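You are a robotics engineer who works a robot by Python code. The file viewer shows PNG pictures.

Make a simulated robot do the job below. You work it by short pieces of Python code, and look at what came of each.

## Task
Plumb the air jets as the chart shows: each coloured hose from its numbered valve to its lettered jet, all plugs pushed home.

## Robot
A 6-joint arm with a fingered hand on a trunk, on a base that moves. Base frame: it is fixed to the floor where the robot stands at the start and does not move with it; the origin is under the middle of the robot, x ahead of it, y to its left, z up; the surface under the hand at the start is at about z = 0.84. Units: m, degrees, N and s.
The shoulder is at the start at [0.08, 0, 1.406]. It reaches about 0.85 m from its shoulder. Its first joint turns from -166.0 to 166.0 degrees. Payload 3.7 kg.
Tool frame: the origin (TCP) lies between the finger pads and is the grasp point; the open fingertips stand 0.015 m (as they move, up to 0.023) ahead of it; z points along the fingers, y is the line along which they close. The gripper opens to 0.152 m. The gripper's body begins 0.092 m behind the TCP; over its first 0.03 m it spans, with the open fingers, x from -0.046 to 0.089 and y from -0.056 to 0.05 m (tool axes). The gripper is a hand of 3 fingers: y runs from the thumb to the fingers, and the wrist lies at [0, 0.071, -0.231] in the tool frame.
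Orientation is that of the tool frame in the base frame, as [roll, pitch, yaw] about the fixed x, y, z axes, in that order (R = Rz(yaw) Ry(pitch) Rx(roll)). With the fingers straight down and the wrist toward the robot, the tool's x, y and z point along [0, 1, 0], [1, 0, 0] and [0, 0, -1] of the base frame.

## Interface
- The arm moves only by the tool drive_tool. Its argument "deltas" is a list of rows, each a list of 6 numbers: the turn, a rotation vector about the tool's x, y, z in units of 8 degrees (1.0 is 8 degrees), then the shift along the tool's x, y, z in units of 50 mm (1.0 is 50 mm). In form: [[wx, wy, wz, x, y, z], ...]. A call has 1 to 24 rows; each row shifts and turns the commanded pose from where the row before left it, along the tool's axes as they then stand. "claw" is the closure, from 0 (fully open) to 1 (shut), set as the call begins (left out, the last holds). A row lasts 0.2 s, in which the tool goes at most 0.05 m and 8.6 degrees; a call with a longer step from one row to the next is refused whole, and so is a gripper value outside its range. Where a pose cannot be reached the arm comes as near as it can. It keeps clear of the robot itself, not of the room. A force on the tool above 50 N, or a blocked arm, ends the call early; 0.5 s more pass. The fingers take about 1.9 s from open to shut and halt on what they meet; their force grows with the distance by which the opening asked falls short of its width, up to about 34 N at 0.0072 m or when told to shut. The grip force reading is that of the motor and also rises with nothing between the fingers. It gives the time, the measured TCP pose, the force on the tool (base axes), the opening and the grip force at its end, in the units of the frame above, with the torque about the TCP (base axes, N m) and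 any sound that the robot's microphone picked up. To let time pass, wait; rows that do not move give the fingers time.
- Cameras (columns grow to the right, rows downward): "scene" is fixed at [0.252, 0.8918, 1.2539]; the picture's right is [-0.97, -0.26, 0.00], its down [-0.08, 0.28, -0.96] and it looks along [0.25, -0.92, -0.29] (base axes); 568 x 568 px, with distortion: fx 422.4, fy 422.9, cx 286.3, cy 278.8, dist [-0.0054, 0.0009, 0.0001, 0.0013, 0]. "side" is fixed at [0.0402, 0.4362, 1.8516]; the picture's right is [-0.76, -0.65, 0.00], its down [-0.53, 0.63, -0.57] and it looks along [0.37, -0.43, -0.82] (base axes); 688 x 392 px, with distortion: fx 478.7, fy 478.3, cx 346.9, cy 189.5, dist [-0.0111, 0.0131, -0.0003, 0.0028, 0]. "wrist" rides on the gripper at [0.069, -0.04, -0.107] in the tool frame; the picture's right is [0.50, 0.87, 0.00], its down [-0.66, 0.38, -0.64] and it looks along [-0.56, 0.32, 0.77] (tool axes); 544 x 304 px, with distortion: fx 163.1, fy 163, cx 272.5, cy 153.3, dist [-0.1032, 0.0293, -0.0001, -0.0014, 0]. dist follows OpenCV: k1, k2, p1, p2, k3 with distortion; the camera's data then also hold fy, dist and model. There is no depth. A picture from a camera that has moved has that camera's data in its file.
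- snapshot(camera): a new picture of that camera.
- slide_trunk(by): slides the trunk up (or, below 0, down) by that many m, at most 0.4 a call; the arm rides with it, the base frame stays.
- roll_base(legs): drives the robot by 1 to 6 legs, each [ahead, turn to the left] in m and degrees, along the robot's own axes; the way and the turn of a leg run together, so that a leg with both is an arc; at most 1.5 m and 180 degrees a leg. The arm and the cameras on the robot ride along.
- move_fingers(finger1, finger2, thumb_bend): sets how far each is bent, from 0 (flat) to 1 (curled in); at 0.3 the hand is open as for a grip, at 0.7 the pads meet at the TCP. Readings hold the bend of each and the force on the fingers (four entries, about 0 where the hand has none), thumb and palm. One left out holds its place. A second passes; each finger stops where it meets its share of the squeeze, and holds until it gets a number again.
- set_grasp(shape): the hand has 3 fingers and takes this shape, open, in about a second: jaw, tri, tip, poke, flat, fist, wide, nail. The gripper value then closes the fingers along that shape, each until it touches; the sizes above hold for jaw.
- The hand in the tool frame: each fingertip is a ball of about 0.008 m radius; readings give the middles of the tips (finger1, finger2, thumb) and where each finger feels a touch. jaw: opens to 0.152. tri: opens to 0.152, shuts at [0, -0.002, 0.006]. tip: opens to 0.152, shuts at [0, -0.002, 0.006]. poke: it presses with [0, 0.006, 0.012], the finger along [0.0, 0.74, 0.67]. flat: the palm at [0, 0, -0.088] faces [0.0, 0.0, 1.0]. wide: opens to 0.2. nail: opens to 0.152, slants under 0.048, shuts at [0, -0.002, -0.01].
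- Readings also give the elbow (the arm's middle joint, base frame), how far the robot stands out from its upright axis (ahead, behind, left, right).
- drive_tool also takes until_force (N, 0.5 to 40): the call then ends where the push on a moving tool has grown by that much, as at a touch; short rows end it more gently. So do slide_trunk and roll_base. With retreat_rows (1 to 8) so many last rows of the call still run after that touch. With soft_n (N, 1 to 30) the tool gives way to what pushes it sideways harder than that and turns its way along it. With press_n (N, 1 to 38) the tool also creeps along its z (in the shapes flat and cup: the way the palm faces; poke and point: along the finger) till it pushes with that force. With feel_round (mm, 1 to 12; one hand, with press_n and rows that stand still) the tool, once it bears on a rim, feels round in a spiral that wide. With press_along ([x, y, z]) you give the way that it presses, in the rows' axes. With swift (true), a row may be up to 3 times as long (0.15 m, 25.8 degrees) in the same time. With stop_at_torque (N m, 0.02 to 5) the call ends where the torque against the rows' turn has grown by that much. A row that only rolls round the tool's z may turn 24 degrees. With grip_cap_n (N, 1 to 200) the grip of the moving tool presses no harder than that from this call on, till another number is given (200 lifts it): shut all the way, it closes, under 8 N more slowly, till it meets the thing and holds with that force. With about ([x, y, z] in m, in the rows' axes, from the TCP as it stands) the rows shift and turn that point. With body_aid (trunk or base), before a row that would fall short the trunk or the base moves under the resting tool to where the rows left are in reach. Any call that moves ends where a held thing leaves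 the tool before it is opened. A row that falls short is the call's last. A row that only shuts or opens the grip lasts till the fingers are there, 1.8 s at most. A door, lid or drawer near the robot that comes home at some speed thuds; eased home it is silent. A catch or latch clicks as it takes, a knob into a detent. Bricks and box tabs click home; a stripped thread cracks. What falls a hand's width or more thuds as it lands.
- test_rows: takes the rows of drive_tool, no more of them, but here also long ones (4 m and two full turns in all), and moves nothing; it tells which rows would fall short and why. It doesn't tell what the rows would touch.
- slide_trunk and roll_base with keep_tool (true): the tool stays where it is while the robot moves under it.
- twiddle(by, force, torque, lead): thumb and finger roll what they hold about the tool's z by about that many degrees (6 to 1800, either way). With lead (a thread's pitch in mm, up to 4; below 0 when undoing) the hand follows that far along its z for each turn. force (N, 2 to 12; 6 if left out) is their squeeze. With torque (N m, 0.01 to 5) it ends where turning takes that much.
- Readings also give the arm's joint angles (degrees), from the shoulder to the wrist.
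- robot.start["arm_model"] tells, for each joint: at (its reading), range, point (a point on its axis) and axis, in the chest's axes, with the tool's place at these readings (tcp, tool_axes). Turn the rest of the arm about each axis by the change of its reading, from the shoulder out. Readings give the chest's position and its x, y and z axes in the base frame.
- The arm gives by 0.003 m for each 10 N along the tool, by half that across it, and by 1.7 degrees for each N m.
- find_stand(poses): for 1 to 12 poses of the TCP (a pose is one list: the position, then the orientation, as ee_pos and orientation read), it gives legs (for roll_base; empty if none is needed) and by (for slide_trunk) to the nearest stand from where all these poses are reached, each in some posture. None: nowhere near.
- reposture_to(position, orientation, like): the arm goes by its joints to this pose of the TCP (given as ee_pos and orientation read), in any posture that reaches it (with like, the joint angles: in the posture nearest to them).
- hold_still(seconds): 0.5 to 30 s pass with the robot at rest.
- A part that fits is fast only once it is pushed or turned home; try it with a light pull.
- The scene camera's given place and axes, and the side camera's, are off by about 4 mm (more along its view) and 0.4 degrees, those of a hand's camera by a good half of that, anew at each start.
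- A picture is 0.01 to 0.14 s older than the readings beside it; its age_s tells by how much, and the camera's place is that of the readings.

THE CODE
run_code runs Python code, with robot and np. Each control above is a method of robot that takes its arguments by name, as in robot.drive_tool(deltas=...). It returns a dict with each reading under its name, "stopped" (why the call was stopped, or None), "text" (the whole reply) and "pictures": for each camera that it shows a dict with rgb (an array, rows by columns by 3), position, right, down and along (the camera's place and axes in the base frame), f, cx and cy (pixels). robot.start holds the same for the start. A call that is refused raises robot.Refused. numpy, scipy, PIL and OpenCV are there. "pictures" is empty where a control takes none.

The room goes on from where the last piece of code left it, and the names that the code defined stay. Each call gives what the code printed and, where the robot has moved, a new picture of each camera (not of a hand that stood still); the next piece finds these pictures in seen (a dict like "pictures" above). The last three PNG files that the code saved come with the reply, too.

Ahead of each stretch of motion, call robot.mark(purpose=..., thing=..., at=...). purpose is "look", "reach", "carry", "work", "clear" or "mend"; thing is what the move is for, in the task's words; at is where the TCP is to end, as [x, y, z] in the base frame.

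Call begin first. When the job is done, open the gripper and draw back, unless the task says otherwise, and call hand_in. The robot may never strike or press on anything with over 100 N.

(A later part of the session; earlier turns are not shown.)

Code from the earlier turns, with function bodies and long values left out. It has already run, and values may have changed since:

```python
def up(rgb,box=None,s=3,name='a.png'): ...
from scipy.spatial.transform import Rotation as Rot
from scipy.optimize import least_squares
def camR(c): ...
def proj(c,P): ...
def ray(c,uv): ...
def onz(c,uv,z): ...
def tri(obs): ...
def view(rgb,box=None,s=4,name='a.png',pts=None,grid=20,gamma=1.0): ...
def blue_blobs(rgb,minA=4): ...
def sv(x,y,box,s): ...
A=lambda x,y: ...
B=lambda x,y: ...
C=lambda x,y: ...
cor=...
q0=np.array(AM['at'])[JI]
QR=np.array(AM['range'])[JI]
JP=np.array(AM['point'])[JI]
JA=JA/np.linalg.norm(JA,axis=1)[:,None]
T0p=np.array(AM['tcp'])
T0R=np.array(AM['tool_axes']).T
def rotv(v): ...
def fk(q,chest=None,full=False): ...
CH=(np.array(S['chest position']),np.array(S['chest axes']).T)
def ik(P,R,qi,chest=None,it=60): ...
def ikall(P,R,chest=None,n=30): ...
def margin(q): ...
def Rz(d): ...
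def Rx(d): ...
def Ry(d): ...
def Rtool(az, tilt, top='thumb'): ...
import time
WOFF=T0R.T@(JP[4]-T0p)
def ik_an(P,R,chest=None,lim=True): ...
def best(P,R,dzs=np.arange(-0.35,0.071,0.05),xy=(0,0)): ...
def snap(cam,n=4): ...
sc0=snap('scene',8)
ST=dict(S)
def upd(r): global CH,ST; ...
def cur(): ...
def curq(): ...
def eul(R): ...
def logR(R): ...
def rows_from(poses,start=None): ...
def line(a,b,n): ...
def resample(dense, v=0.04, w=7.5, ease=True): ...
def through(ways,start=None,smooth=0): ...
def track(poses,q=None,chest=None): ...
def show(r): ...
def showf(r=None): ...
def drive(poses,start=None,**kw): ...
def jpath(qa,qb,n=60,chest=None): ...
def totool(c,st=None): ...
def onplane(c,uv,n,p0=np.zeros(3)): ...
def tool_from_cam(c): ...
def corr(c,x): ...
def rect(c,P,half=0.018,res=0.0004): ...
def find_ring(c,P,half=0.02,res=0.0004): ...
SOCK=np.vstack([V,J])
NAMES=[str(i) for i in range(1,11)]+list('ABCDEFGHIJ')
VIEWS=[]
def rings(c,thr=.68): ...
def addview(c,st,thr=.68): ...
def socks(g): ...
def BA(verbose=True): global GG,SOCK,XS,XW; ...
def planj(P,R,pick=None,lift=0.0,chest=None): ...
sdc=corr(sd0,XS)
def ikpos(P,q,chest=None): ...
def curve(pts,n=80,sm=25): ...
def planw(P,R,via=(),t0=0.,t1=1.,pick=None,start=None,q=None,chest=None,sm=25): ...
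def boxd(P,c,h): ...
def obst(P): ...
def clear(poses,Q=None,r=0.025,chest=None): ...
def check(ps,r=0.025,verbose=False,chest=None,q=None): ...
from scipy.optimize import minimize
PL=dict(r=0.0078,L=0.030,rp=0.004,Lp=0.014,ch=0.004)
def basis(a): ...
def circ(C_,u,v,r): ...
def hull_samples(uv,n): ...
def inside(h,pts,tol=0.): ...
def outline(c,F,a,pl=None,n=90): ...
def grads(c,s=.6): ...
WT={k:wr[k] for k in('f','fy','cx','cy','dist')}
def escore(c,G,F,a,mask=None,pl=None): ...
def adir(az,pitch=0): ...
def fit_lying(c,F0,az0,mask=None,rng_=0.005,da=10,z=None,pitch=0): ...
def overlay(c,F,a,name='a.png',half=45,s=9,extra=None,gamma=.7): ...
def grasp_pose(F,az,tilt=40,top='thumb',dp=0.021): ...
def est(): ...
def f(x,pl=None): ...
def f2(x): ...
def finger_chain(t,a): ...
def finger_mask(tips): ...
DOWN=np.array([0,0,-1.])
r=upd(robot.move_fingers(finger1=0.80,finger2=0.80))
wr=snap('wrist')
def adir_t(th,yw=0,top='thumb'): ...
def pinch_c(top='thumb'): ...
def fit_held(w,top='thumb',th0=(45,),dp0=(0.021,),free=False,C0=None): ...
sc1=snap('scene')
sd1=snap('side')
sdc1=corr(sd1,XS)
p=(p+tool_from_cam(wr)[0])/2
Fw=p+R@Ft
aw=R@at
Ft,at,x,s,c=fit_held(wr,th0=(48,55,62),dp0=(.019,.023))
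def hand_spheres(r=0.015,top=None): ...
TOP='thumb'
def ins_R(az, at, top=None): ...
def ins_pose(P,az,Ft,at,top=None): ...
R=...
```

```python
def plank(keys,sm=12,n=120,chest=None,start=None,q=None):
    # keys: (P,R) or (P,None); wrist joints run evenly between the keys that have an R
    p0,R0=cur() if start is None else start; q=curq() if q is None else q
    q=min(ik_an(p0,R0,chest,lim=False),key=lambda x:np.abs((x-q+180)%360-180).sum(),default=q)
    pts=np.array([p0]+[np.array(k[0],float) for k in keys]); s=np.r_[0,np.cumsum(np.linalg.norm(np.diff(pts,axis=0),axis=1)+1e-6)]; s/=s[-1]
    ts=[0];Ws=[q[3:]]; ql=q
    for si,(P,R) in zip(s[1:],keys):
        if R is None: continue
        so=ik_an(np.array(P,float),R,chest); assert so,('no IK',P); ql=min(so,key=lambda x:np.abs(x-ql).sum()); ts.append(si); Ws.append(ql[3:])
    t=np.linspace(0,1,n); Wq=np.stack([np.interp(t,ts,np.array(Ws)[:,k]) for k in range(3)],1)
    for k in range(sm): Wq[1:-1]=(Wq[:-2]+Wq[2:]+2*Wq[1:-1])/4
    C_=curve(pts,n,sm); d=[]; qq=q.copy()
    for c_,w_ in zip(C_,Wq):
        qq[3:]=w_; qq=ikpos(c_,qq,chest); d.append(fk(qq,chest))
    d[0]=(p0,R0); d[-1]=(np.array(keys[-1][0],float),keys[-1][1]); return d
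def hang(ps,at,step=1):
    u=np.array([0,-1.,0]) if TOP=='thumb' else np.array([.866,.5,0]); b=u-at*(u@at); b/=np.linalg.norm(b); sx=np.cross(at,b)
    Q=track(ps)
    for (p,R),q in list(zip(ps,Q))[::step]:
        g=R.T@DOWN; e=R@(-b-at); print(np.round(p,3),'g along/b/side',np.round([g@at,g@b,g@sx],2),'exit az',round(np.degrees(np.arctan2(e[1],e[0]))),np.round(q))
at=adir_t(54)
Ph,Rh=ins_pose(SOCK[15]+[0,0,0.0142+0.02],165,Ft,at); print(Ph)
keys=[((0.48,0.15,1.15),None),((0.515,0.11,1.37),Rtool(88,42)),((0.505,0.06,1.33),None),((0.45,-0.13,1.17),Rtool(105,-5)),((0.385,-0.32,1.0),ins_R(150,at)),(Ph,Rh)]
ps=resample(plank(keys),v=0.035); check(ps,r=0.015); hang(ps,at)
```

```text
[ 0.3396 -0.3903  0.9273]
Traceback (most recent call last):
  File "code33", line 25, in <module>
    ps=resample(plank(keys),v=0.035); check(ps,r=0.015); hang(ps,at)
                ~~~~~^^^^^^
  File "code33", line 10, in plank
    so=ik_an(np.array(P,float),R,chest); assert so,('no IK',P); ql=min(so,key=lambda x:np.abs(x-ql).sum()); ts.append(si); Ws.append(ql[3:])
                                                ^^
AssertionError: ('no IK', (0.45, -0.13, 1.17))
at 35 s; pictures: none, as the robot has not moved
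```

```python
def rodN(a,t):
    K=np.zeros((len(t),3,3)); K[:,0,1]=-a[:,2];K[:,0,2]=a[:,1];K[:,1,0]=a[:,2];K[:,1,2]=-a[:,0];K[:,2,0]=-a[:,1];K[:,2,1]=a[:,0]
    return np.eye(3)+np.sin(t)[:,None,None]*K+(1-np.cos(t))[:,None,None]*(K@K)
def fkN(Q,chest=None):
    n=len(Q); R=np.tile(np.eye(3),(n,1,1)); t=np.zeros((n,3)); pts=[]
    for i in range(6):
        p=R@JP[i]+t; pts.append(p); Ri=rodN(R@JA[i],np.radians(Q[:,i]-q0[i])); R=Ri@R; t=np.einsum('nij,nj->ni',Ri,t-p)+p
    cp,cR=CH if chest is None else chest
    return (R@T0p+t)@cR.T+cp,cR@R@T0R,np.stack(pts,1)@cR.T+cp
PLUGGED=[]
def obst2(P):
    o=obst(P)
    if PLUGGED:
        So=SOCK[PLUGGED]; d=np.hypot(P[:,None,0]-So[:,0],P[:,None,1]-So[:,1])-0.007; h=P[:,None,2]-(So[:,2]+0.045)
        o['plugs']=(np.hypot(np.maximum(d,0),np.maximum(h,0))+np.minimum(np.maximum(d,h),0)).min(1)
    return o
def bvec(at):
    u=np.array([0,-1.,0]) if TOP=='thumb' else np.array([.866,.5,0]); b=u-at*(u@at); return b/np.linalg.norm(b)
def plano(via,goal,at=None,N=26,sm=12,chest=None,start=None,q=None,pick=None,wside=1.,cl=0.012,mid=None,hold0=0,hold1=0):
    p0,R0=cur() if start is None else start; q=curq() if q is None else q
    q=min(ik_an(p0,R0,chest,lim=False),key=lambda x:np.abs((x-q+180)%360-180).sum(),default=q)
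    so=ik_an(goal[0],goal[1],chest); assert so,'no IK at goal'
    qb=min(so,key=lambda x:np.abs(x-q).sum()) if pick is None else so[pick]
    C_=curve([p0]+list(via)+[goal[0]],4*(N-1)+1,sm)[::4]; Q=[]; qq=q.copy()
    for t,c_ in zip(np.linspace(0,1,N),C_):
        qq[3:]=q[3:]+(qb[3:]-q[3:])*t; qq=ikpos(c_,qq,chest); Q.append(qq.copy())
    Q=np.array(Q); Q[0]=q; Q[-1]=qb; hp,hr=hand_spheres(); rr=np.r_[hr,.06,.05,.045]
    w=np.minimum(1,np.minimum(np.arange(N),np.arange(N)[::-1])/3.)[1:-1]
    def res(x):
        Qx=np.vstack([q,x.reshape(-1,6),qb]); p,R,pts=fkN(Qx,chest); I=slice(1,-1); r=[(p-C_)[I]/0.004]
        d1=(R[1:]-R[:-1]).reshape(-1,9)*40; r+=[d1[1:]/25,d1[:-1]/25,np.diff(d1,axis=0)/6,np.diff(Qx,2,axis=0)/10]
        r.append(np.maximum(0,np.maximum(QR[:,0]+[3,3,20,5,5,5]-Qx[I],Qx[I]-QR[:,1]+5))/1.)
        if at is not None:
            g=-R[I,2,:]; b=bvec(at); r.append(np.c_[wside*(g@np.cross(at,b))/.35,np.maximum(0,g@b-.1)/.1])
        Ph_=np.concatenate([np.einsum('nij,kj->nki',R[I],hp)+p[I,None],pts[I,2:4],(pts[I,3:4]+pts[I,4:5])/2],1)
        d=np.min(list(obst2(Ph_.reshape(-1,3)).values()),0).reshape(len(Ph_),-1)-rr
        r.append(np.maximum(0,cl*w[:,None]-d)/0.003)
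        return np.concatenate(r,1).ravel()
    x0=Q[1:-1].ravel(); m=len(res(x0))//(N-2); from scipy.sparse import lil_matrix
    sp=lil_matrix(((N-2)*m,(N-2)*6),dtype=int)
    for i in range(N-2): sp[i*m:(i+1)*m,max(0,i-1)*6:min(N-2,i+2)*6]=1
    o=least_squares(res,x0,jac_sparsity=sp,max_nfev=80,x_scale=10.)
    Qx=np.vstack([q,o.x.reshape(-1,6),qb]); from scipy.interpolate import CubicSpline
    Qd=CubicSpline(np.arange(N),Qx)(np.linspace(0,N-1,4*N)); p,R,_=fkN(Qd,chest); d=list(zip(p,R)); d[0]=(p0,R0); d[-1]=goal
    return d
def clear(poses,Q=None,r=0.015,chest=None):
    Q=track(poses,chest=chest) if Q is None else Q; hp,hr=hand_spheres(r); best_={}
    for i,((p,R),q) in enumerate(zip(poses,Q)):
        P=hp@R.T+p; rr=hr
        if not np.isnan(q).any():
            pts=fk(q,chest,True)[2]; P=np.vstack([P,pts[2],pts[3],(pts[3]+pts[4])/2,(pts[1]+pts[2])/2]); rr=np.r_[hr,.06,.05,.045,.06]
        for k,d in obst2(P).items():
            d=d-rr; j=d.argmin()
            if k not in best_ or d[j]<best_[k][0]: best_[k]=(round(float(d[j]),4),i,int(j))
    return {k:v for k,v in best_.items() if v[0]<0.06}
t=time.time()
d=plano([(0.48,0.15,1.15),(0.515,0.11,1.38),(0.505,0.07,1.33),(0.45,-0.13,1.17),(0.385,-0.32,1.0)],(Ph,Rh),at,N=32,sm=8); print(time.time()-t)
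ps=resample(d,v=0.035); check(ps,r=0.015); hang(ps,at)
```

```text
2.3040030002593994
rows 42 joint margin 4.9 max step 11.0 q3min 89.0 {'jet': (0.0479, 41, 10)}
[0.459 0.161 1.016] g along/b/side [-0.16 -0.99  0.  ] exit az -88 [   8.   17.   89.   88. -101.  106.]
[0.464 0.159 1.05 ] g along/b/side [-0.17 -0.99  0.  ] exit az -89 [   8.   18.   94.   90. -101.  112.]
[0.47  0.156 1.084] g along/b/side [-0.18 -0.98  0.  ] exit az -90 [   9.   20.   99.   91. -100.  119.]
[0.475 0.153 1.118] g along/b/side [-0.18 -0.98  0.  ] exit az -92 [  9.  22. 103.  92. -99. 125.]
[0.48  0.149 1.151] g along/b/side [-0.19 -0.98  0.  ] exit az -93 [ 10.  25. 106.  92. -97. 131.]
[0.485 0.144 1.185] g along/b/side [-0.19 -0.98  0.  ] exit az -95 [ 11.  28. 109.  93. -96. 137.]
[0.49  0.138 1.219] g along/b/side [-0.2  -0.98  0.  ] exit az -97 [ 11.  32. 111.  93. -95. 143.]
[0.496 0.132 1.252] g along/b/side [-0.2  -0.98  0.  ] exit az -98 [ 12.  36. 113.  92. -94. 149.]
[0.501 0.126 1.286] g along/b/side [-0.21 -0.98 -0.  ] exit az -100 [ 13.  40. 114.  92. -93. 154.]
[0.506 0.121 1.32 ] g along/b/side [-0.22 -0.98 -0.01] exit az -102 [ 14.  45. 115.  91. -92. 159.]
[0.511 0.114 1.353] g along/b/side [-0.22 -0.97 -0.02] exit az -104 [ 15.  49. 115.  89. -91. 164.]
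[0.511 0.093 1.358] g along/b/side [-0.21 -0.98 -0.02] exit az -109 [ 18.  50. 118.  87. -92. 167.]
[0.505 0.07  1.332] g along/b/side [-0.17 -0.98 -0.  ] exit az -113 [ 21.  46. 121.  86. -93. 167.]
[0.498 0.045 1.31 ] g along/b/side [-0.14 -0.99  0.  ] exit az -118 [ 24.  43. 124.  85. -95. 167.]
[0.491 0.018 1.289] g along/b/side [-0.1  -1.    0.01] exit az -122 [ 27.  40. 126.  84. -97. 167.]
[ 0.484 -0.008  1.268] g along/b/side [-0.05 -1.    0.01] exit az -127 [ 31.  38. 128.  82. -99. 167.]
[ 0.476 -0.034  1.247] g along/b/side [-0.   -1.    0.01] exit az -132 [  34.   35.  130.   79. -101.  166.]
[ 0.469 -0.061  1.225] g along/b/side [ 0.05 -1.    0.  ] exit az -136 [  37.   33.  131.   76. -104.  164.]
[ 0.462 -0.087  1.204] g along/b/side [ 0.11 -0.99 -0.02] exit az -140 [  39.   30.  132.   73. -106.  161.]
[ 0.455 -0.113  1.183] g along/b/side [ 0.16 -0.98 -0.07] exit az -142 [  41.   28.  133.   68. -107.  157.]
[ 0.447 -0.139  1.162] g along/b/side [ 0.23 -0.96 -0.14] exit az -142 [  42.   25.  134.   63. -109.  151.]
[ 0.439 -0.164  1.14 ] g along/b/side [ 0.29 -0.93 -0.23] exit az -140 [  43.   22.  135.   58. -110.  142.]
[ 0.432 -0.184  1.122] g along/b/side [ 0.35 -0.87 -0.33] exit az -138 [  43.   19.  136.   53. -110.  132.]
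[ 0.426 -0.201  1.106] g along/b/side [ 0.42 -0.81 -0.42] exit az -135 [  43.   16.  136.   48. -110.  123.]
[ 0.421 -0.216  1.093] g along/b/side [ 0.48 -0.73 -0.49] exit az -131 [  43.   14.  135.   44. -110.  113.]
[ 0.416 -0.23   1.081] g along/b/side [ 0.54 -0.64 -0.54] exit az -128 [  42.   12.  135.   40. -110.  104.]
[ 0.412 -0.242  1.07 ] g along/b/side [ 0.61 -0.56 -0.57] exit az -124 [  42.   10.  134.   36. -110.   95.]
[ 0.408 -0.254  1.059] g along/b/side [ 0.67 -0.47 -0.58] exit az -120 [  43.    9.  132.   33. -110.   85.]
[ 0.404 -0.265  1.049] g along/b/side [ 0.73 -0.38 -0.57] exit az -116 [  43.    8.  131.   30. -110.   76.]
[ 0.4   -0.276  1.039] g along/b/side [ 0.78 -0.31 -0.55] exit az -111 [  44.    7.  129.   27. -110.   67.]
[ 0.396 -0.287  1.03 ] g along/b/side [ 0.83 -0.24 -0.51] exit az -105 [  45.    6.  127.   25. -110.   57.]
[ 0.393 -0.298  1.02 ] g along/b/side [ 0.87 -0.17 -0.47] exit az -99 [  47.    5.  125.   22. -110.   47.]
[ 0.389 -0.308  1.01 ] g along/b/side [ 0.9  -0.12 -0.42] exit az -92 [  49.    5.  123.   20. -110.   37.]
[ 0.384 -0.319  1.   ] g along/b/side [ 0.93 -0.08 -0.36] exit az -84 [  51.    5.  121.   19. -109.   26.]
[ 0.379 -0.329  0.99 ] g along/b/side [ 0.95 -0.05 -0.31] exit az -76 [  54.    5.  118.   17. -109.   16.]
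[ 0.373 -0.339  0.98 ] g along/b/side [ 0.97 -0.02 -0.25] exit az -67 [  57.    5.  115.   16. -108.    5.]
[ 0.366 -0.349  0.97 ] g along/b/side [ 0.98 -0.01 -0.2 ] exit az -57 [  60.    6.  112.   15. -106.   -6.]
[ 0.36  -0.359  0.96 ] g along/b/side [ 0.99  0.   -0.15] exit az -48 [  63.    7.  109.   14. -105.  -17.]
[ 0.354 -0.368  0.95 ] g along/b/side [ 0.99  0.01 -0.11] exit az -39 [  65.    8.  105.   13. -103.  -28.]
[ 0.348 -0.377  0.941] g along/b/side [ 1.    0.01 -0.06] exit az -29 [  68.   10.  100.   13. -101.  -39.]
[ 0.342 -0.386  0.932] g along/b/side [ 1.    0.   -0.02] exit az -20 [ 70.  12.  95.  12. -99. -49.]
[ 0.34  -0.39   0.927] g along/b/side [ 1. -0. -0.] exit az -15 [ 71.  13.  93.  12. -98. -54.]
at 35 s; pictures: none, as the robot has not moved
```

```python
r=upd(robot.slide_trunk(by=0.07)); show(r)
Ptop=np.array([0.515,0.11,1.37]); 
ps=resample(through([(Ptop,Rtool(80,42))]),v=0.04); check(ps)
r=drive(ps,grip_cap_n=34); showf()
wr=snap('wrist'); sc1=snap('scene'); sd1=snap('side')
Ft,at,x,s,c=fit_held(wr,th0=(48,55,62),dp0=(.019,.023)); print(Ft,at,x,s)
overlay(c,Ft,at,'a.png',half=30,s=12)
view(sc1['rgb'],(180,50,400,390),3.5,'b.png',gamma=.7)
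```

```text
t 36.0 stop None pos [0.4561, 0.1629, 1.0652] rpy [-135.0, 0.2, 3.3] F [0.8, -0.2, -0.6] w 0.0398 ff 7.0 q [7.4, 16.2, 0.0, 86.4, 87.4, -101.5, 102.1] chest [-0.0001, -0.0002, 1.4755]
rows 9 joint margin 13.8 max step 7.9 q3min 89.0 {}
t 38.3 stop None pos [0.5127, 0.1095, 1.3716] rpy [-137.9, 0.1, -9.8] F [-0.2, -0.7, 1.0] w 0.0398 ff 6.9 q [13.5, 47.1, 0.0, 109.9, 90.3, -98.6, 156.7] chest [0.0, -0.0003, 1.4755]
bend [0.66, 0.65, 1.0] forces [6.6, 6.7, 0.1, 0.0, 0.0, 0.0] tips [[0.0127, 0.0075, 0.009], [-0.0121, 0.007, 0.0088], [0.0, 0.0306, -0.0403]] {'touch': [[0.0069, 0.0071, 0.0093], [-0.0069, 0.0069, 0.0089], None]}
[-0.0002 -0.0104  0.0224] [-0.0323 -0.834   0.5508] [56.5581 22.1546 -1.5351 -1.8504  0.2352] 0.5657407643288713
at 40 s; pictures: scene, wrist, side, a.png, b.png
```

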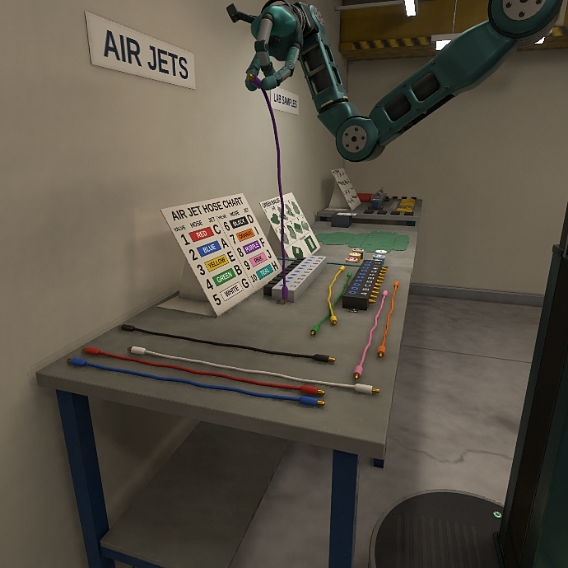

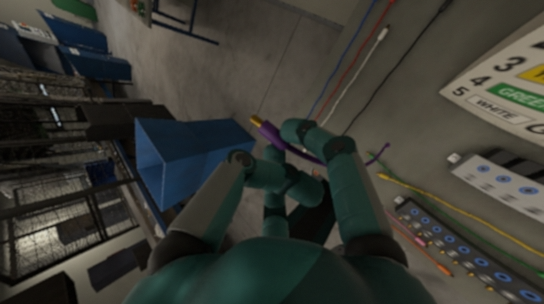

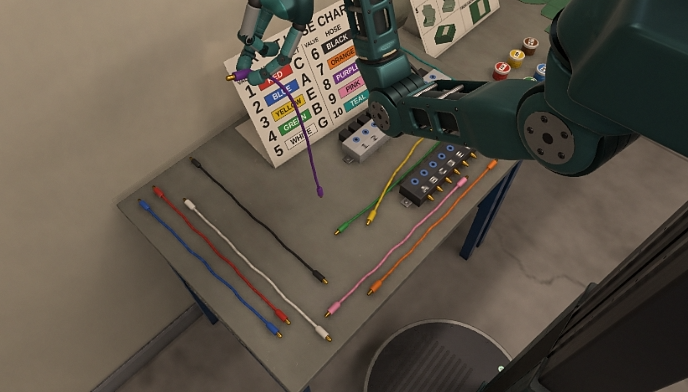

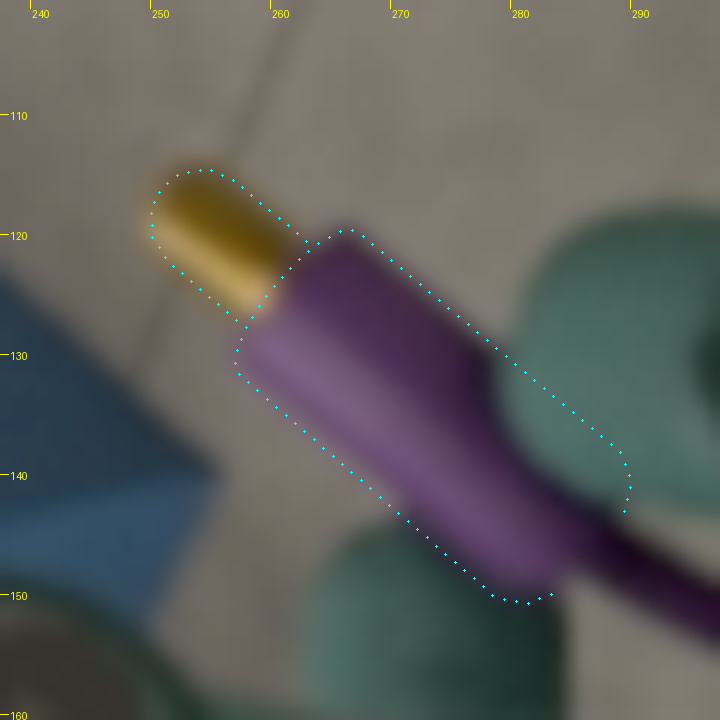

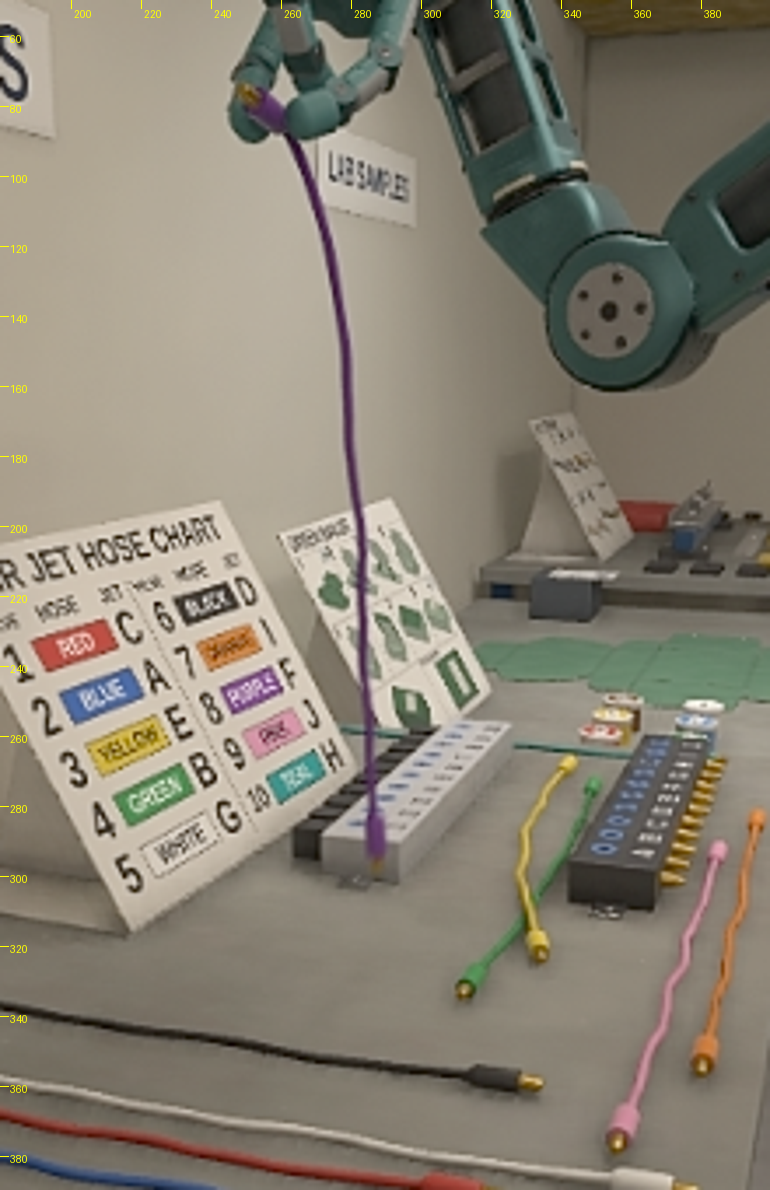

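```python
sdc1=corr(sd1,XS)
# scene camera: correct it with the plugs that lay flat
PTS=[onz(sdc,a,.847) for k,(a,b) in cor.items()]; UV=[b for k,(a,b) in cor.items()]
p,R=cur(); PTS+=[SOCK[10],SOCK[0],p+R@(Ft+at*.011)]; UV+=[(352,291.7),(282,284.5),(249.5,76)]
o=least_squares(lambda x:np.r_[(proj(corr(sc0,x),PTS)-UV).ravel()/.4,x/np.r_[.003,.003,.006,[.006]*3]],np.zeros(6),loss='soft_l1'); XC=o.x; print(XC,np.round(o.fun[:-6]*.4,1))
scc=corr(sc1,XC)
print(tri([(scc,(287.5,299)),(sdc1,(321.3,196.5))]))
f=sd1['rgb'].astype(float); m=(f[...,0]-f[...,1]>14)&(f[...,2]-f[...,1]>14); ys,xs=np.nonzero(m); k=(xs>240)&(xs<325)&(ys>60)&(ys<200)
sp=np.c_[xs[k],ys[k]]
for uv in [(263,89),(267,100),(272,115),(276,135),(278.5,160),(281,190),(283.5,220),(285,250),(286,280)]:
    d=ray(scc,uv); T=np.arange(.6,1.1,.001); Pp=scc['position']+T[:,None]*d; u=proj(sdc1,Pp); e=np.linalg.norm(u[:,None]-sp,axis=2).min(1); print(np.round(Pp[e.argmin()],3),round(e.min(),1))
print(p+R@Ft,R@at)
```

```text
[ 0.0004  0.002   0.0078 -0.0051  0.0005 -0.0001] [ 0.5  0.1 -0.3 -0.3 -0.1 -0.4  0.4 -0.2 -0.1 -0.2 -0.4 -0.  -0.1 -0.1  0.3 -0.3  0.1  1.1  0.2  0.6  0.6 -0.2  0.1  0.  -0.4 -0.4  0.1 -0.1  0.3 -0.7 -0.1
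  0.2  0.2  0.  -0.4  1.1 -0.6  1.1 -0.2  0.5]
(array([ 0.4886, -0.0013,  0.9146]), [array([-0.2, -0.1]), array([0.1, 0.1])])
[0.508 0.098 1.349] 6.6
[0.507 0.078 1.332] 2.8
[0.503 0.062 1.307] 0.1
[0.499 0.047 1.272] 0.2
[0.499 0.03  1.224] 0.2
[0.495 0.026 1.164] 0.2
[0.494 0.013 1.099] 0.2
[0.49  0.014 1.034] 0.3
[ 0.492 -0.004  0.959] 0.2
[0.5164 0.1319 1.362 ] [0.1366 0.9791 0.1505]
at 40 s; pictures: none, as the robot has not moved
```

```python
at=adir_t(56)
Ph,Rh=ins_pose(SOCK[15]+[0,0,0.0142+0.018],150,Ft,at); print(Ph)
d=plano([(0.53,0.115,1.295),(0.495,0.0,1.215),(0.43,-0.2,1.07),(0.37,-0.34,0.98)],(Ph,Rh),at,N=28,sm=6)
ps=resample(d,v=0.03); check(ps,r=0.015); hang(ps,at,3)
r=drive(ps); showf()
wr=snap('wrist'); sc1=snap('scene'); sd1=snap('side')
view(wr['rgb'],None,2.6,'a.png',gamma=.7)
view(sc1['rgb'],(250,170,440,370),6,'b.png',gamma=.7)
view(sd1['rgb'],(290,60,520,260),5,'c.png',gamma=.7)
```

```text
[ 0.3427 -0.3879  0.9243]
rows 32 joint margin 4.9 max step 12.0 q3min 84.0 {'jet': (0.0434, 31, 10)}
[0.516 0.11  1.357] g along/b/side [-0.12 -0.99  0.  ] exit az -102 [ 13.  45. 111.  87. -99. 156.]
[0.523 0.092 1.279] g along/b/side [ 0.03 -1.    0.01] exit az -115 [  12.   35.  118.   71. -100.  154.]
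[0.501 0.021 1.23 ] g along/b/side [ 0.16 -0.99  0.01] exit az -127 [  18.   29.  124.   63. -105.  154.]
[ 0.479 -0.049  1.179] g along/b/side [ 0.31 -0.95  0.01] exit az -137 [  25.   23.  125.   54. -108.  150.]
[ 0.456 -0.119  1.129] g along/b/side [ 0.47 -0.88 -0.05] exit az -143 [  30.   20.  122.   43. -110.  140.]
[ 0.434 -0.187  1.079] g along/b/side [ 0.67 -0.72 -0.2 ] exit az -138 [  30.   16.  117.   28. -110.  120.]
[ 0.414 -0.236  1.046] g along/b/side [ 0.83 -0.49 -0.26] exit az -124 [  30.   13.  113.   15. -110.   95.]
[ 0.397 -0.277  1.02 ] g along/b/side [ 0.93 -0.31 -0.2 ] exit az -104 [  33.   10.  109.    7. -109.   68.]
[ 0.38  -0.317  0.995] g along/b/side [ 0.97 -0.19 -0.12] exit az -82 [  40.    6.  106.    2. -104.   38.]
[ 0.362 -0.353  0.964] g along/b/side [ 0.99 -0.1  -0.07] exit az -58 [ 52.   4. 100.   3. -94.   4.]
[ 0.345 -0.383  0.93 ] g along/b/side [ 1.   -0.01 -0.01] exit az -34 [ 65.   6.  87.   9. -81. -32.]
t 49.5 stop None pos [0.3445, -0.3894, 0.9246] rpy [123.7, 0.0, 59.6] F [0.0, -0.2, 0.0] w 0.0398 ff 7.4 q [67.0, 7.0, 0.0, 84.4, 9.8, -78.4, -37.5] chest [0.0001, 0.0, 1.4755]
bend [0.66, 0.65, 1.0] forces [7.3, 7.6, 0.0, 0.0, 0.0, 0.0] tips [[0.0127, 0.0075, 0.009], [-0.0121, 0.007, 0.0088], [0.0, 0.0306, -0.0403]] {'touch': [[0.0065, 0.0066, 0.009], [-0.0077, 0.0082, 0.0092], None]}
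at 51 s; pictures: scene, wrist, side, a.png, b.png, c.png
```

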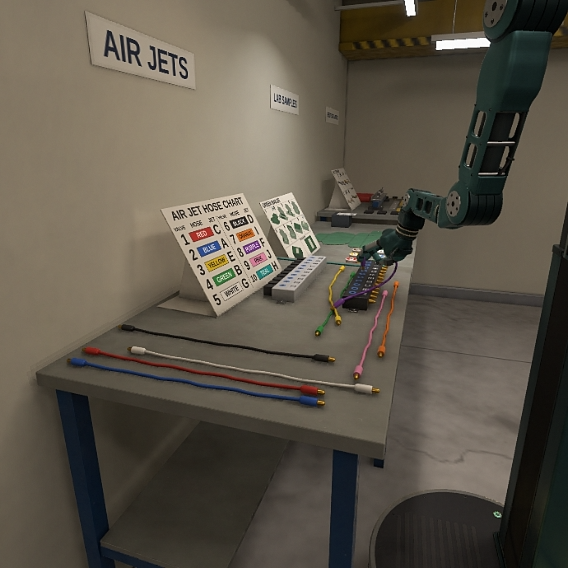

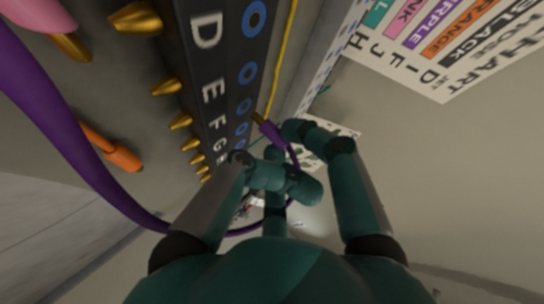

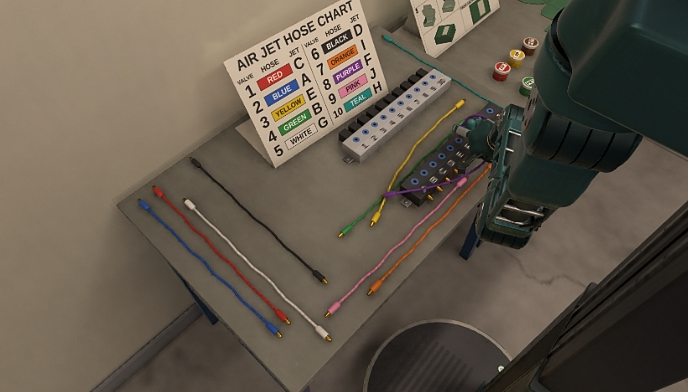

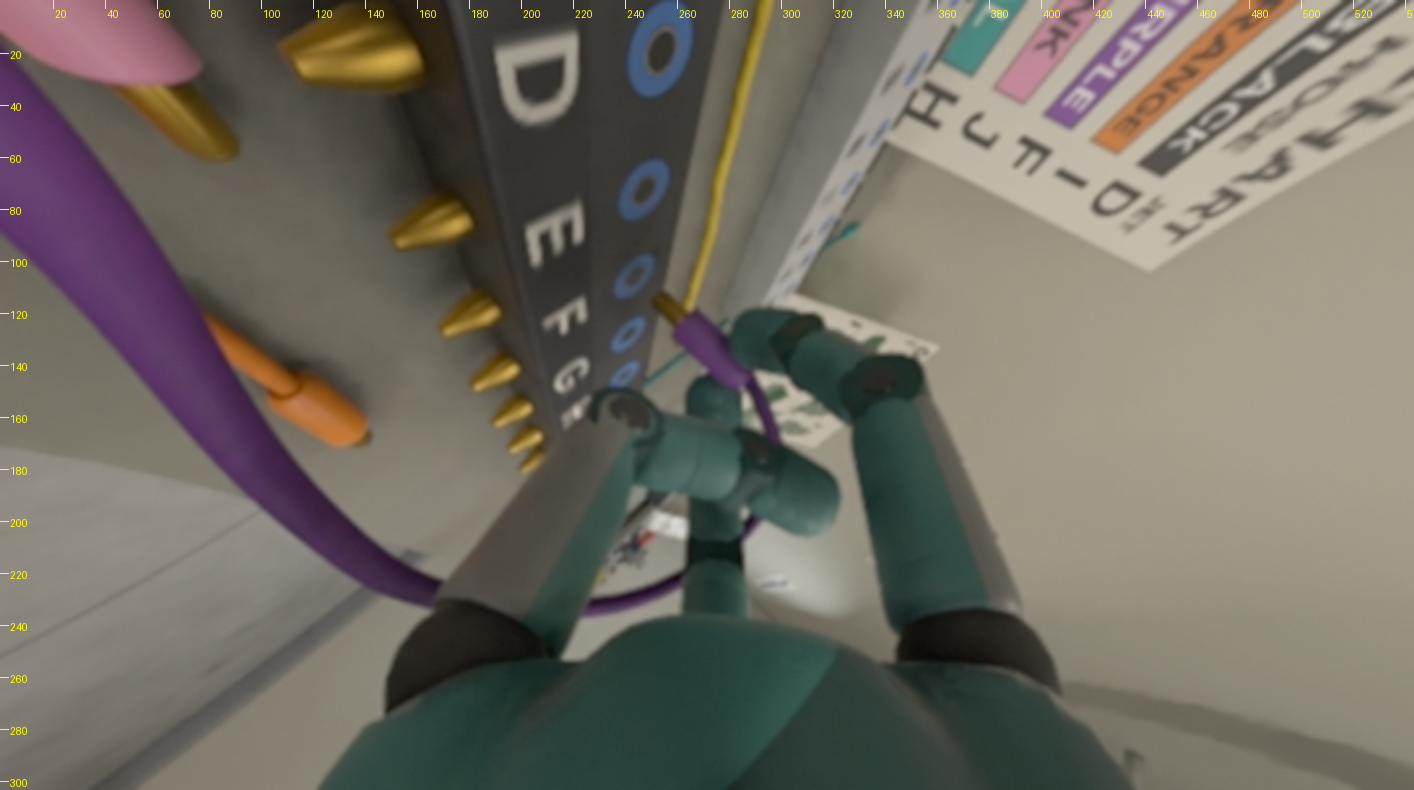

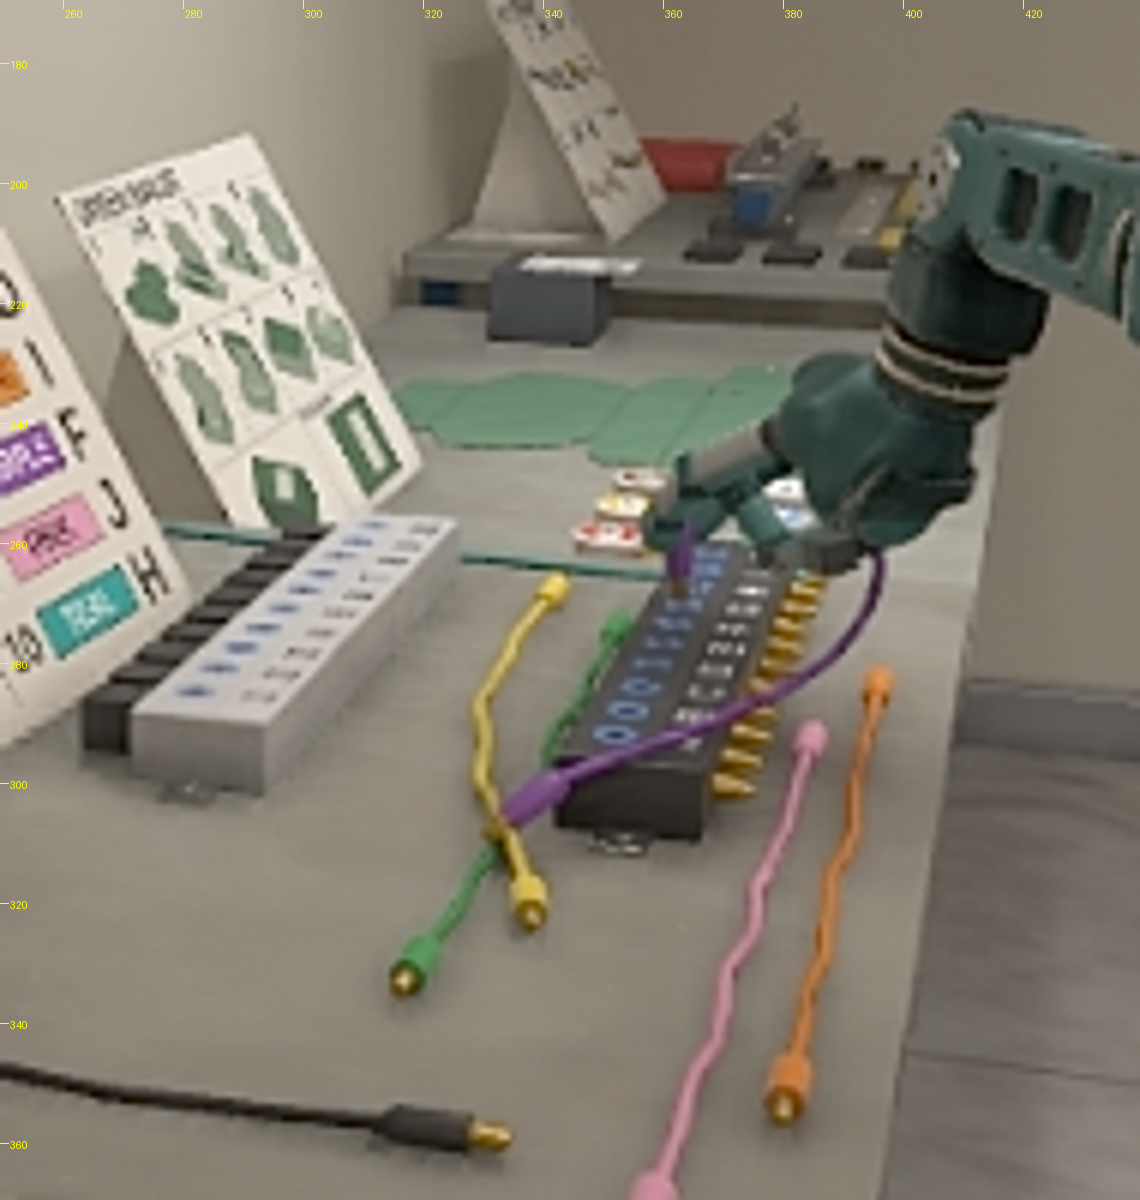

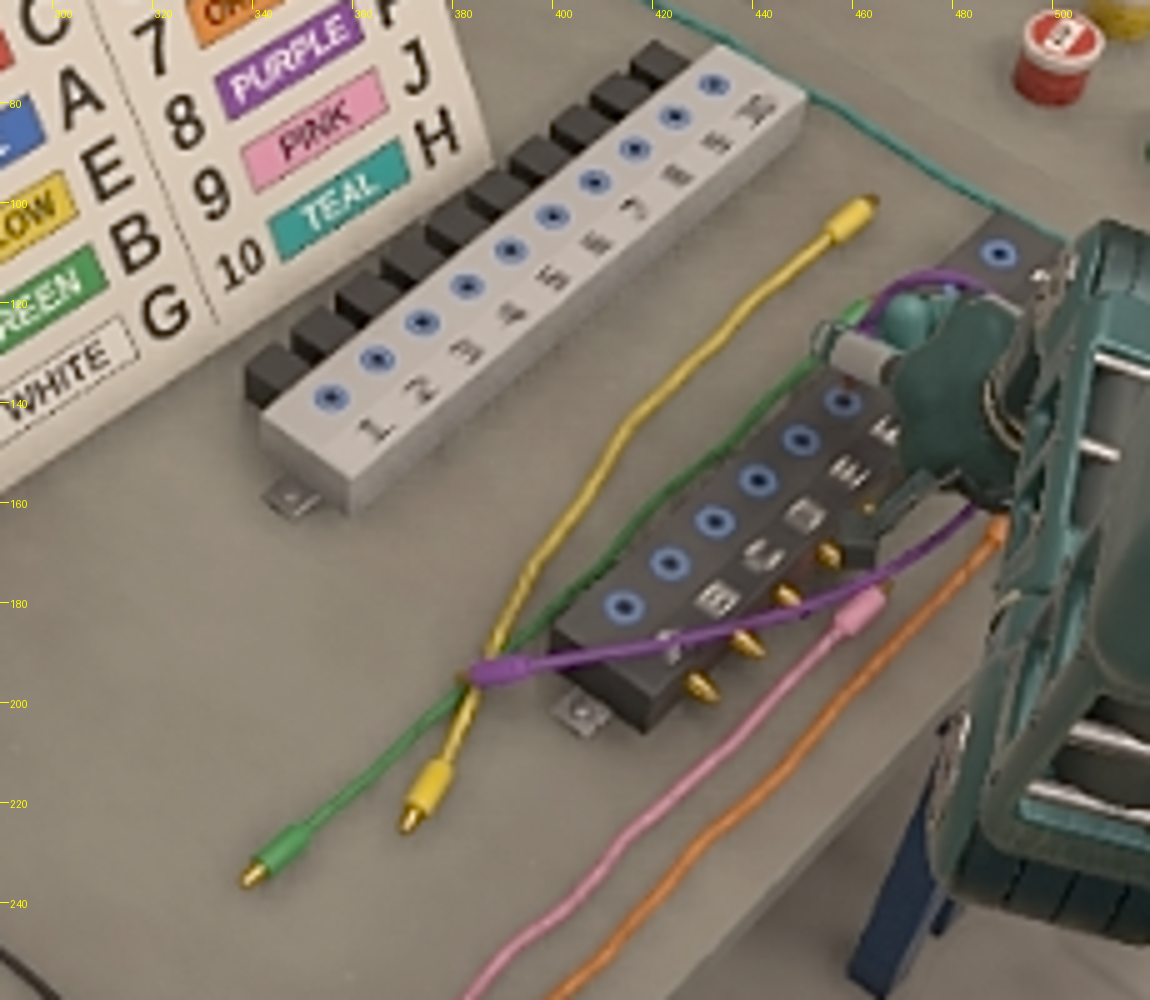

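```python
def addview(c,st,thr=.68):
    cc=corr(c,XW); VIEWS.append(dict(c=c,obs=rings(cc,thr),st=st)); return [NAMES[i] for i,_ in VIEWS[-1]['obs']]
wc=corr(wr,XW)
for i in range(10,20):
    o=find_ring(wc,SOCK[i]); 
    if o: print(NAMES[i],np.round(o[0],1),round(o[1],2),np.round((o[2]-SOCK[i])*1000,1))
print(addview(wr,ST)); BA()
Ft,at,x,s,c=fit_held(wr,th0=(52,58),dp0=(.022,)); print(Ft,at,x,s)
overlay(c,Ft,at,'a.png',half=36,s=12,extra=proj(corr(wr,XW),SOCK[13:18]))
print(ST['ee_pos'],tool_from_cam(wr)[0],fk(curq())[0],Ph)
```

```text
J [236.  161.5] 0.02 [3.3 5.  0. ]
[]
rms 0.4174443699224447 
G [ 0.5639 -0.219   0.3631 -0.2086  0.871   0.0372 -0.0516 -0.0505] 
+- [0.0015 0.001  0.001  0.001  0.0024 0.0002 0.0031 0.003 ] 
XW [ 0.     -0.0015 -0.0004 -0.0018  0.0004  0.001 ] +- [0.0009 0.0009 0.002  0.0021 0.0022 0.0027] 
XS [ 0.0003  0.0011 -0.0002 -0.0022  0.0011 -0.0004]
[[ 0.0001 -0.0001  0.     -0.0006  0.0001 -0.    ]
 [-0.0001 -0.0001 -0.0001  0.0001 -0.      0.0003]
 [ 0.      0.      0.      0.      0.      0.    ]]
[ 0.0004 -0.0099  0.0251] [-0.0106 -0.7859  0.6182] [51.812  23.4803 -2.1226 -0.6086  0.3665] 0.5671138485494731
[0.3445, -0.3894, 0.9246] [ 0.3433 -0.3891  0.9247] [ 0.3438 -0.389   0.9257] [ 0.3427 -0.3879  0.9243]
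at 51 s; pictures: a.png
```

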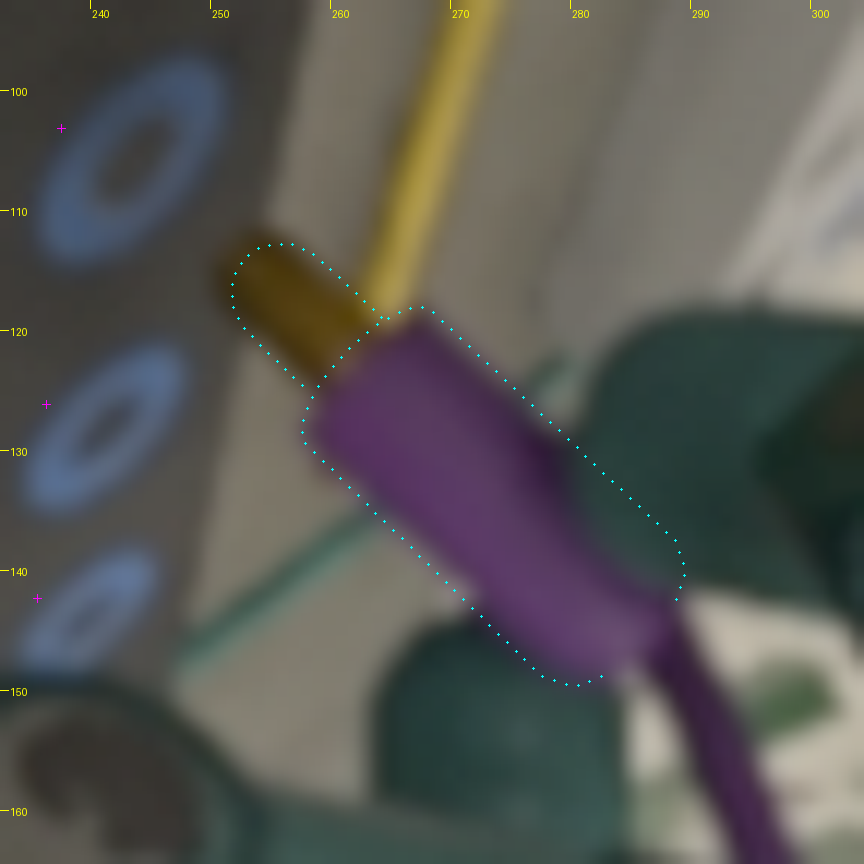

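```python
SOCK[:,2]=0.8765
wc=corr(wr,XW); obs=[]
for i in range(10,20):
    o=find_ring(wc,SOCK[i],half=0.025)
    if o:
        print(NAMES[i],np.round(o[0],1),round(o[1],2),np.round((o[2]-SOCK[i])*1000,1))
        if o[1]>.7: obs.append((i,o[0]))
VIEWS[-1]['obs']=obs; BA()
overlay(c,Ft,at,'a.png',half=36,s=12,extra=proj(corr(wr,XW),SOCK[13:18]))
view(wr['rgb'],(200,0,360,160),6,'b.png',pts=proj(corr(wr,XW),SOCK),gamma=.7)
```

```text
D [254.   19.6] 0.95 [ 3.3 -1.7  0. ]
E [247.6  73. ] 0.95 [ 3.1 -1.5  0. ]
F [243.7 106.2] 0.92 [ 2.8 -1.2  0. ]
G [241.4 128.4] 0.82 [ 2.7 -0.8  0. ]
H [239.8 143.9] 0.68 [2.5 0.3 0. ]
J [239.9 163.5] 0.01 [ 7.1 -1.   0. ]
rms 0.48560193587553624 
G [ 0.5617 -0.2182  0.3623 -0.2079  0.8769  0.037  -0.0516 -0.051 ] 
+- [0.0011 0.0012 0.0009 0.0012 0.0013 0.0002 0.0028 0.0026] 
XW [-0.0015 -0.0003 -0.0047 -0.0015  0.0016  0.001 ] +- [0.0008 0.0008 0.0016 0.002  0.0021 0.0025] 
XS [ 0.0008 -0.0006  0.0024 -0.0014  0.0018 -0.0004]
[[ 0.0005 -0.0001  0.0001 -0.001   0.0003  0.0008]
 [-0.0002 -0.     -0.0003  0.0005 -0.0009  0.0003]
 [-0.0004  0.0001 -0.      0.      0.001  -0.0009]]
at 51 s; pictures: a.png, b.png
```

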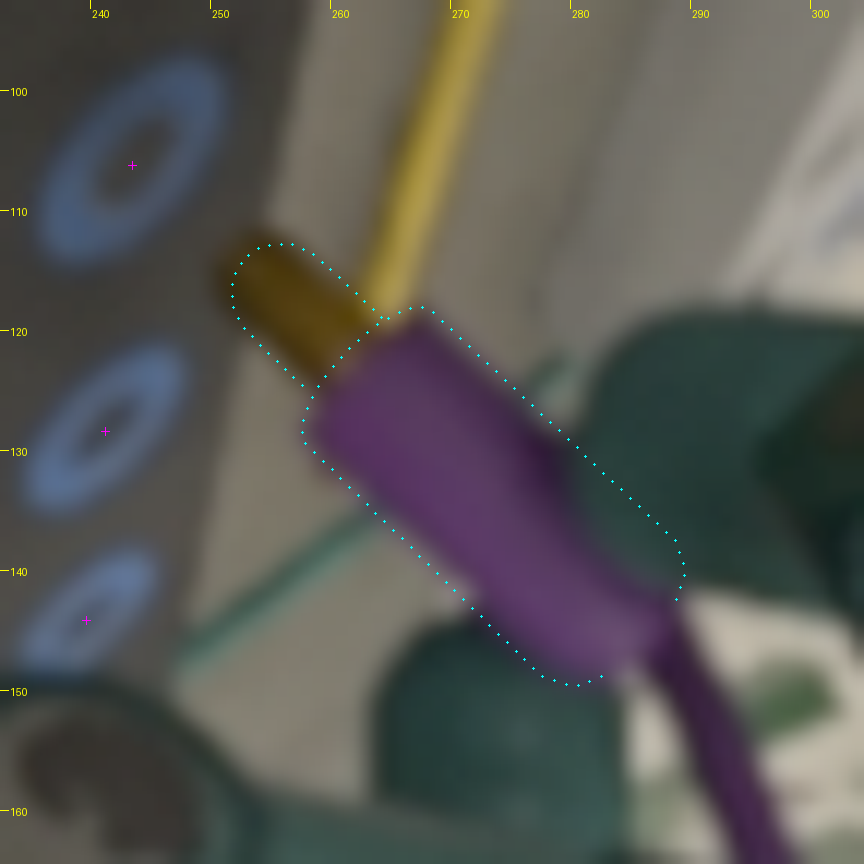

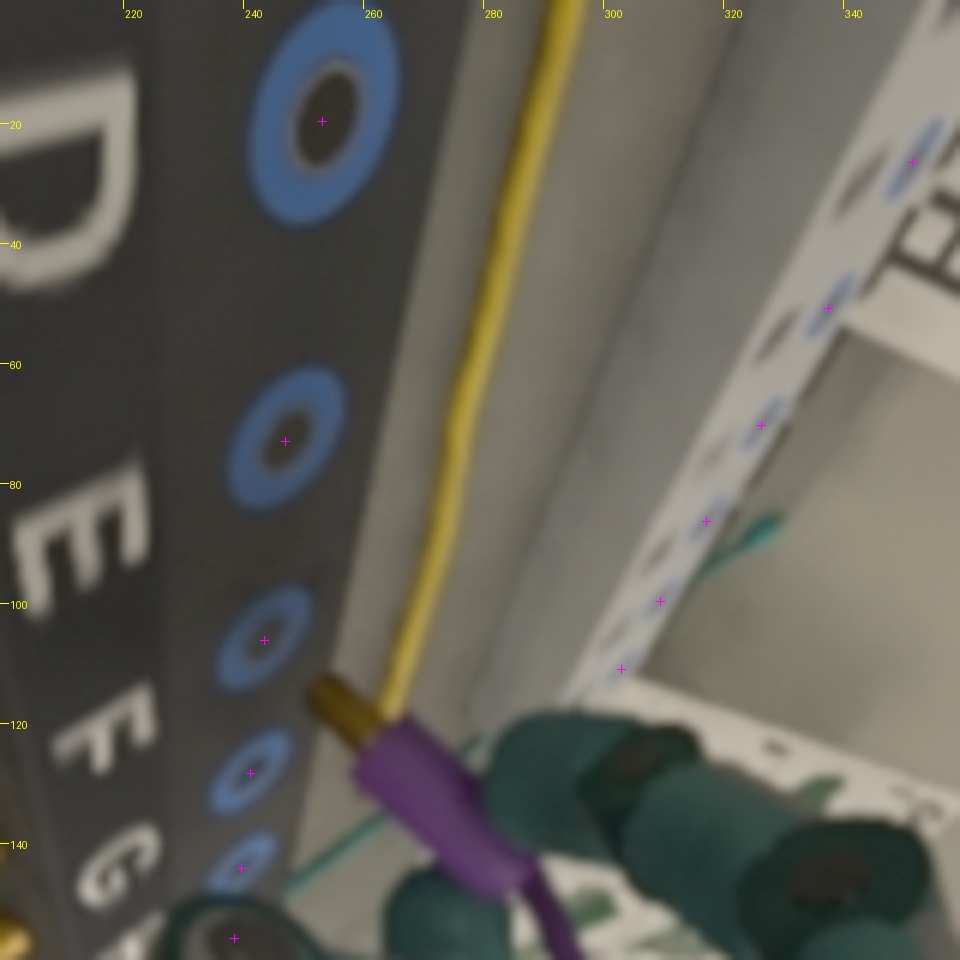

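```python
PL.update(Lp=0.015)
Ft,at,x,s,c=fit_held(wr,th0=(52,58),dp0=(.022,)); print(Ft,at,x,s)
def pose_est(w=None,cmd=None):
    ps_=[np.array(ST['ee_pos']),fk(curq())[0]]; Rs=[cur()[1]]
    if w is not None: a,b=tool_from_cam(w); ps_.append(a); Rs.append(b)
    if cmd is not None: ps_.append(cmd)
    return np.mean(ps_,0),Rot.from_matrix(Rs).mean().as_matrix()
p,R=pose_est(wr); tip=p+R@(Ft+at*PL['Lp']); print('tip',tip,'F',SOCK[15],'axis',R@at)
def ring_in_tool(w,i,p,R,nb=2):
    # the socket in the tool frame, from the rings round it
    c=corr(WT,XW); cw=dict(c); cw.update(rgb=w['rgb'],position=p+R@c['position'],right=R@c['right'],down=R@c['down'],along=R@c['along'])
    lo=10*(i//10); obs=[]
    for j in range(max(lo,i-nb),min(lo+10,i+nb+1)):
        if j in PLUGGED: continue
        o=find_ring(cw,SOCK[j],half=0.021)
        if o and o[1]>.72: obs.append((j,o[0],o[1]))
    if not obs: return None,[],cw
    idx=[o[0] for o in obs]; uv=np.array([o[1] for o in obs]); wt_=np.array([.25 if j==i else .5 for j in idx])[:,None]
    o=least_squares(lambda d:np.r_[((proj(cw,SOCK[idx]+d)-uv)/wt_).ravel(),d/[.001,.001,.0007]],np.zeros(3),x_scale=.001)
    return o.x,[(NAMES[j],round(s,2)) for j,_,s in obs],cw
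dl,ob,cw=ring_in_tool(wr,15,p,R); print(dl,ob,'miss',SOCK[15]+dl-tip)
overlay(cw,p+R@Ft,R@at,'a.png',half=36,s=12,extra=proj(cw,[SOCK[15]+dl,tip*[1,1,0]+[0,0,SOCK[15,2]]]))
sdc1=corr(sd1,XS); scc=corr(sc1,XC)
overlay(sdc1,p+R@Ft,R@at,'b.png',half=15,s=20,extra=proj(sdc1,SOCK[13:17]))
overlay(scc,p+R@Ft,R@at,'c.png',half=20,s=16,extra=proj(scc,SOCK[10:20]))
```

```text
[-0.     -0.0114  0.0237] [-0.015  -0.8028  0.5961] [53.4047 23.8252 -0.7589 -0.8567  0.0332] 0.5939056885799433
tip [ 0.3559 -0.3965  0.8873] F [ 0.3528 -0.3926  0.8769] axis [ 0.0354 -0.0378 -0.9987]
[ 0.0008 -0.      0.0004] [('D', 0.95), ('E', 0.95), ('F', 0.92), ('G', 0.82)] miss [-0.0023  0.004  -0.01  ]
at 51 s; pictures: a.png, b.png, c.png
```

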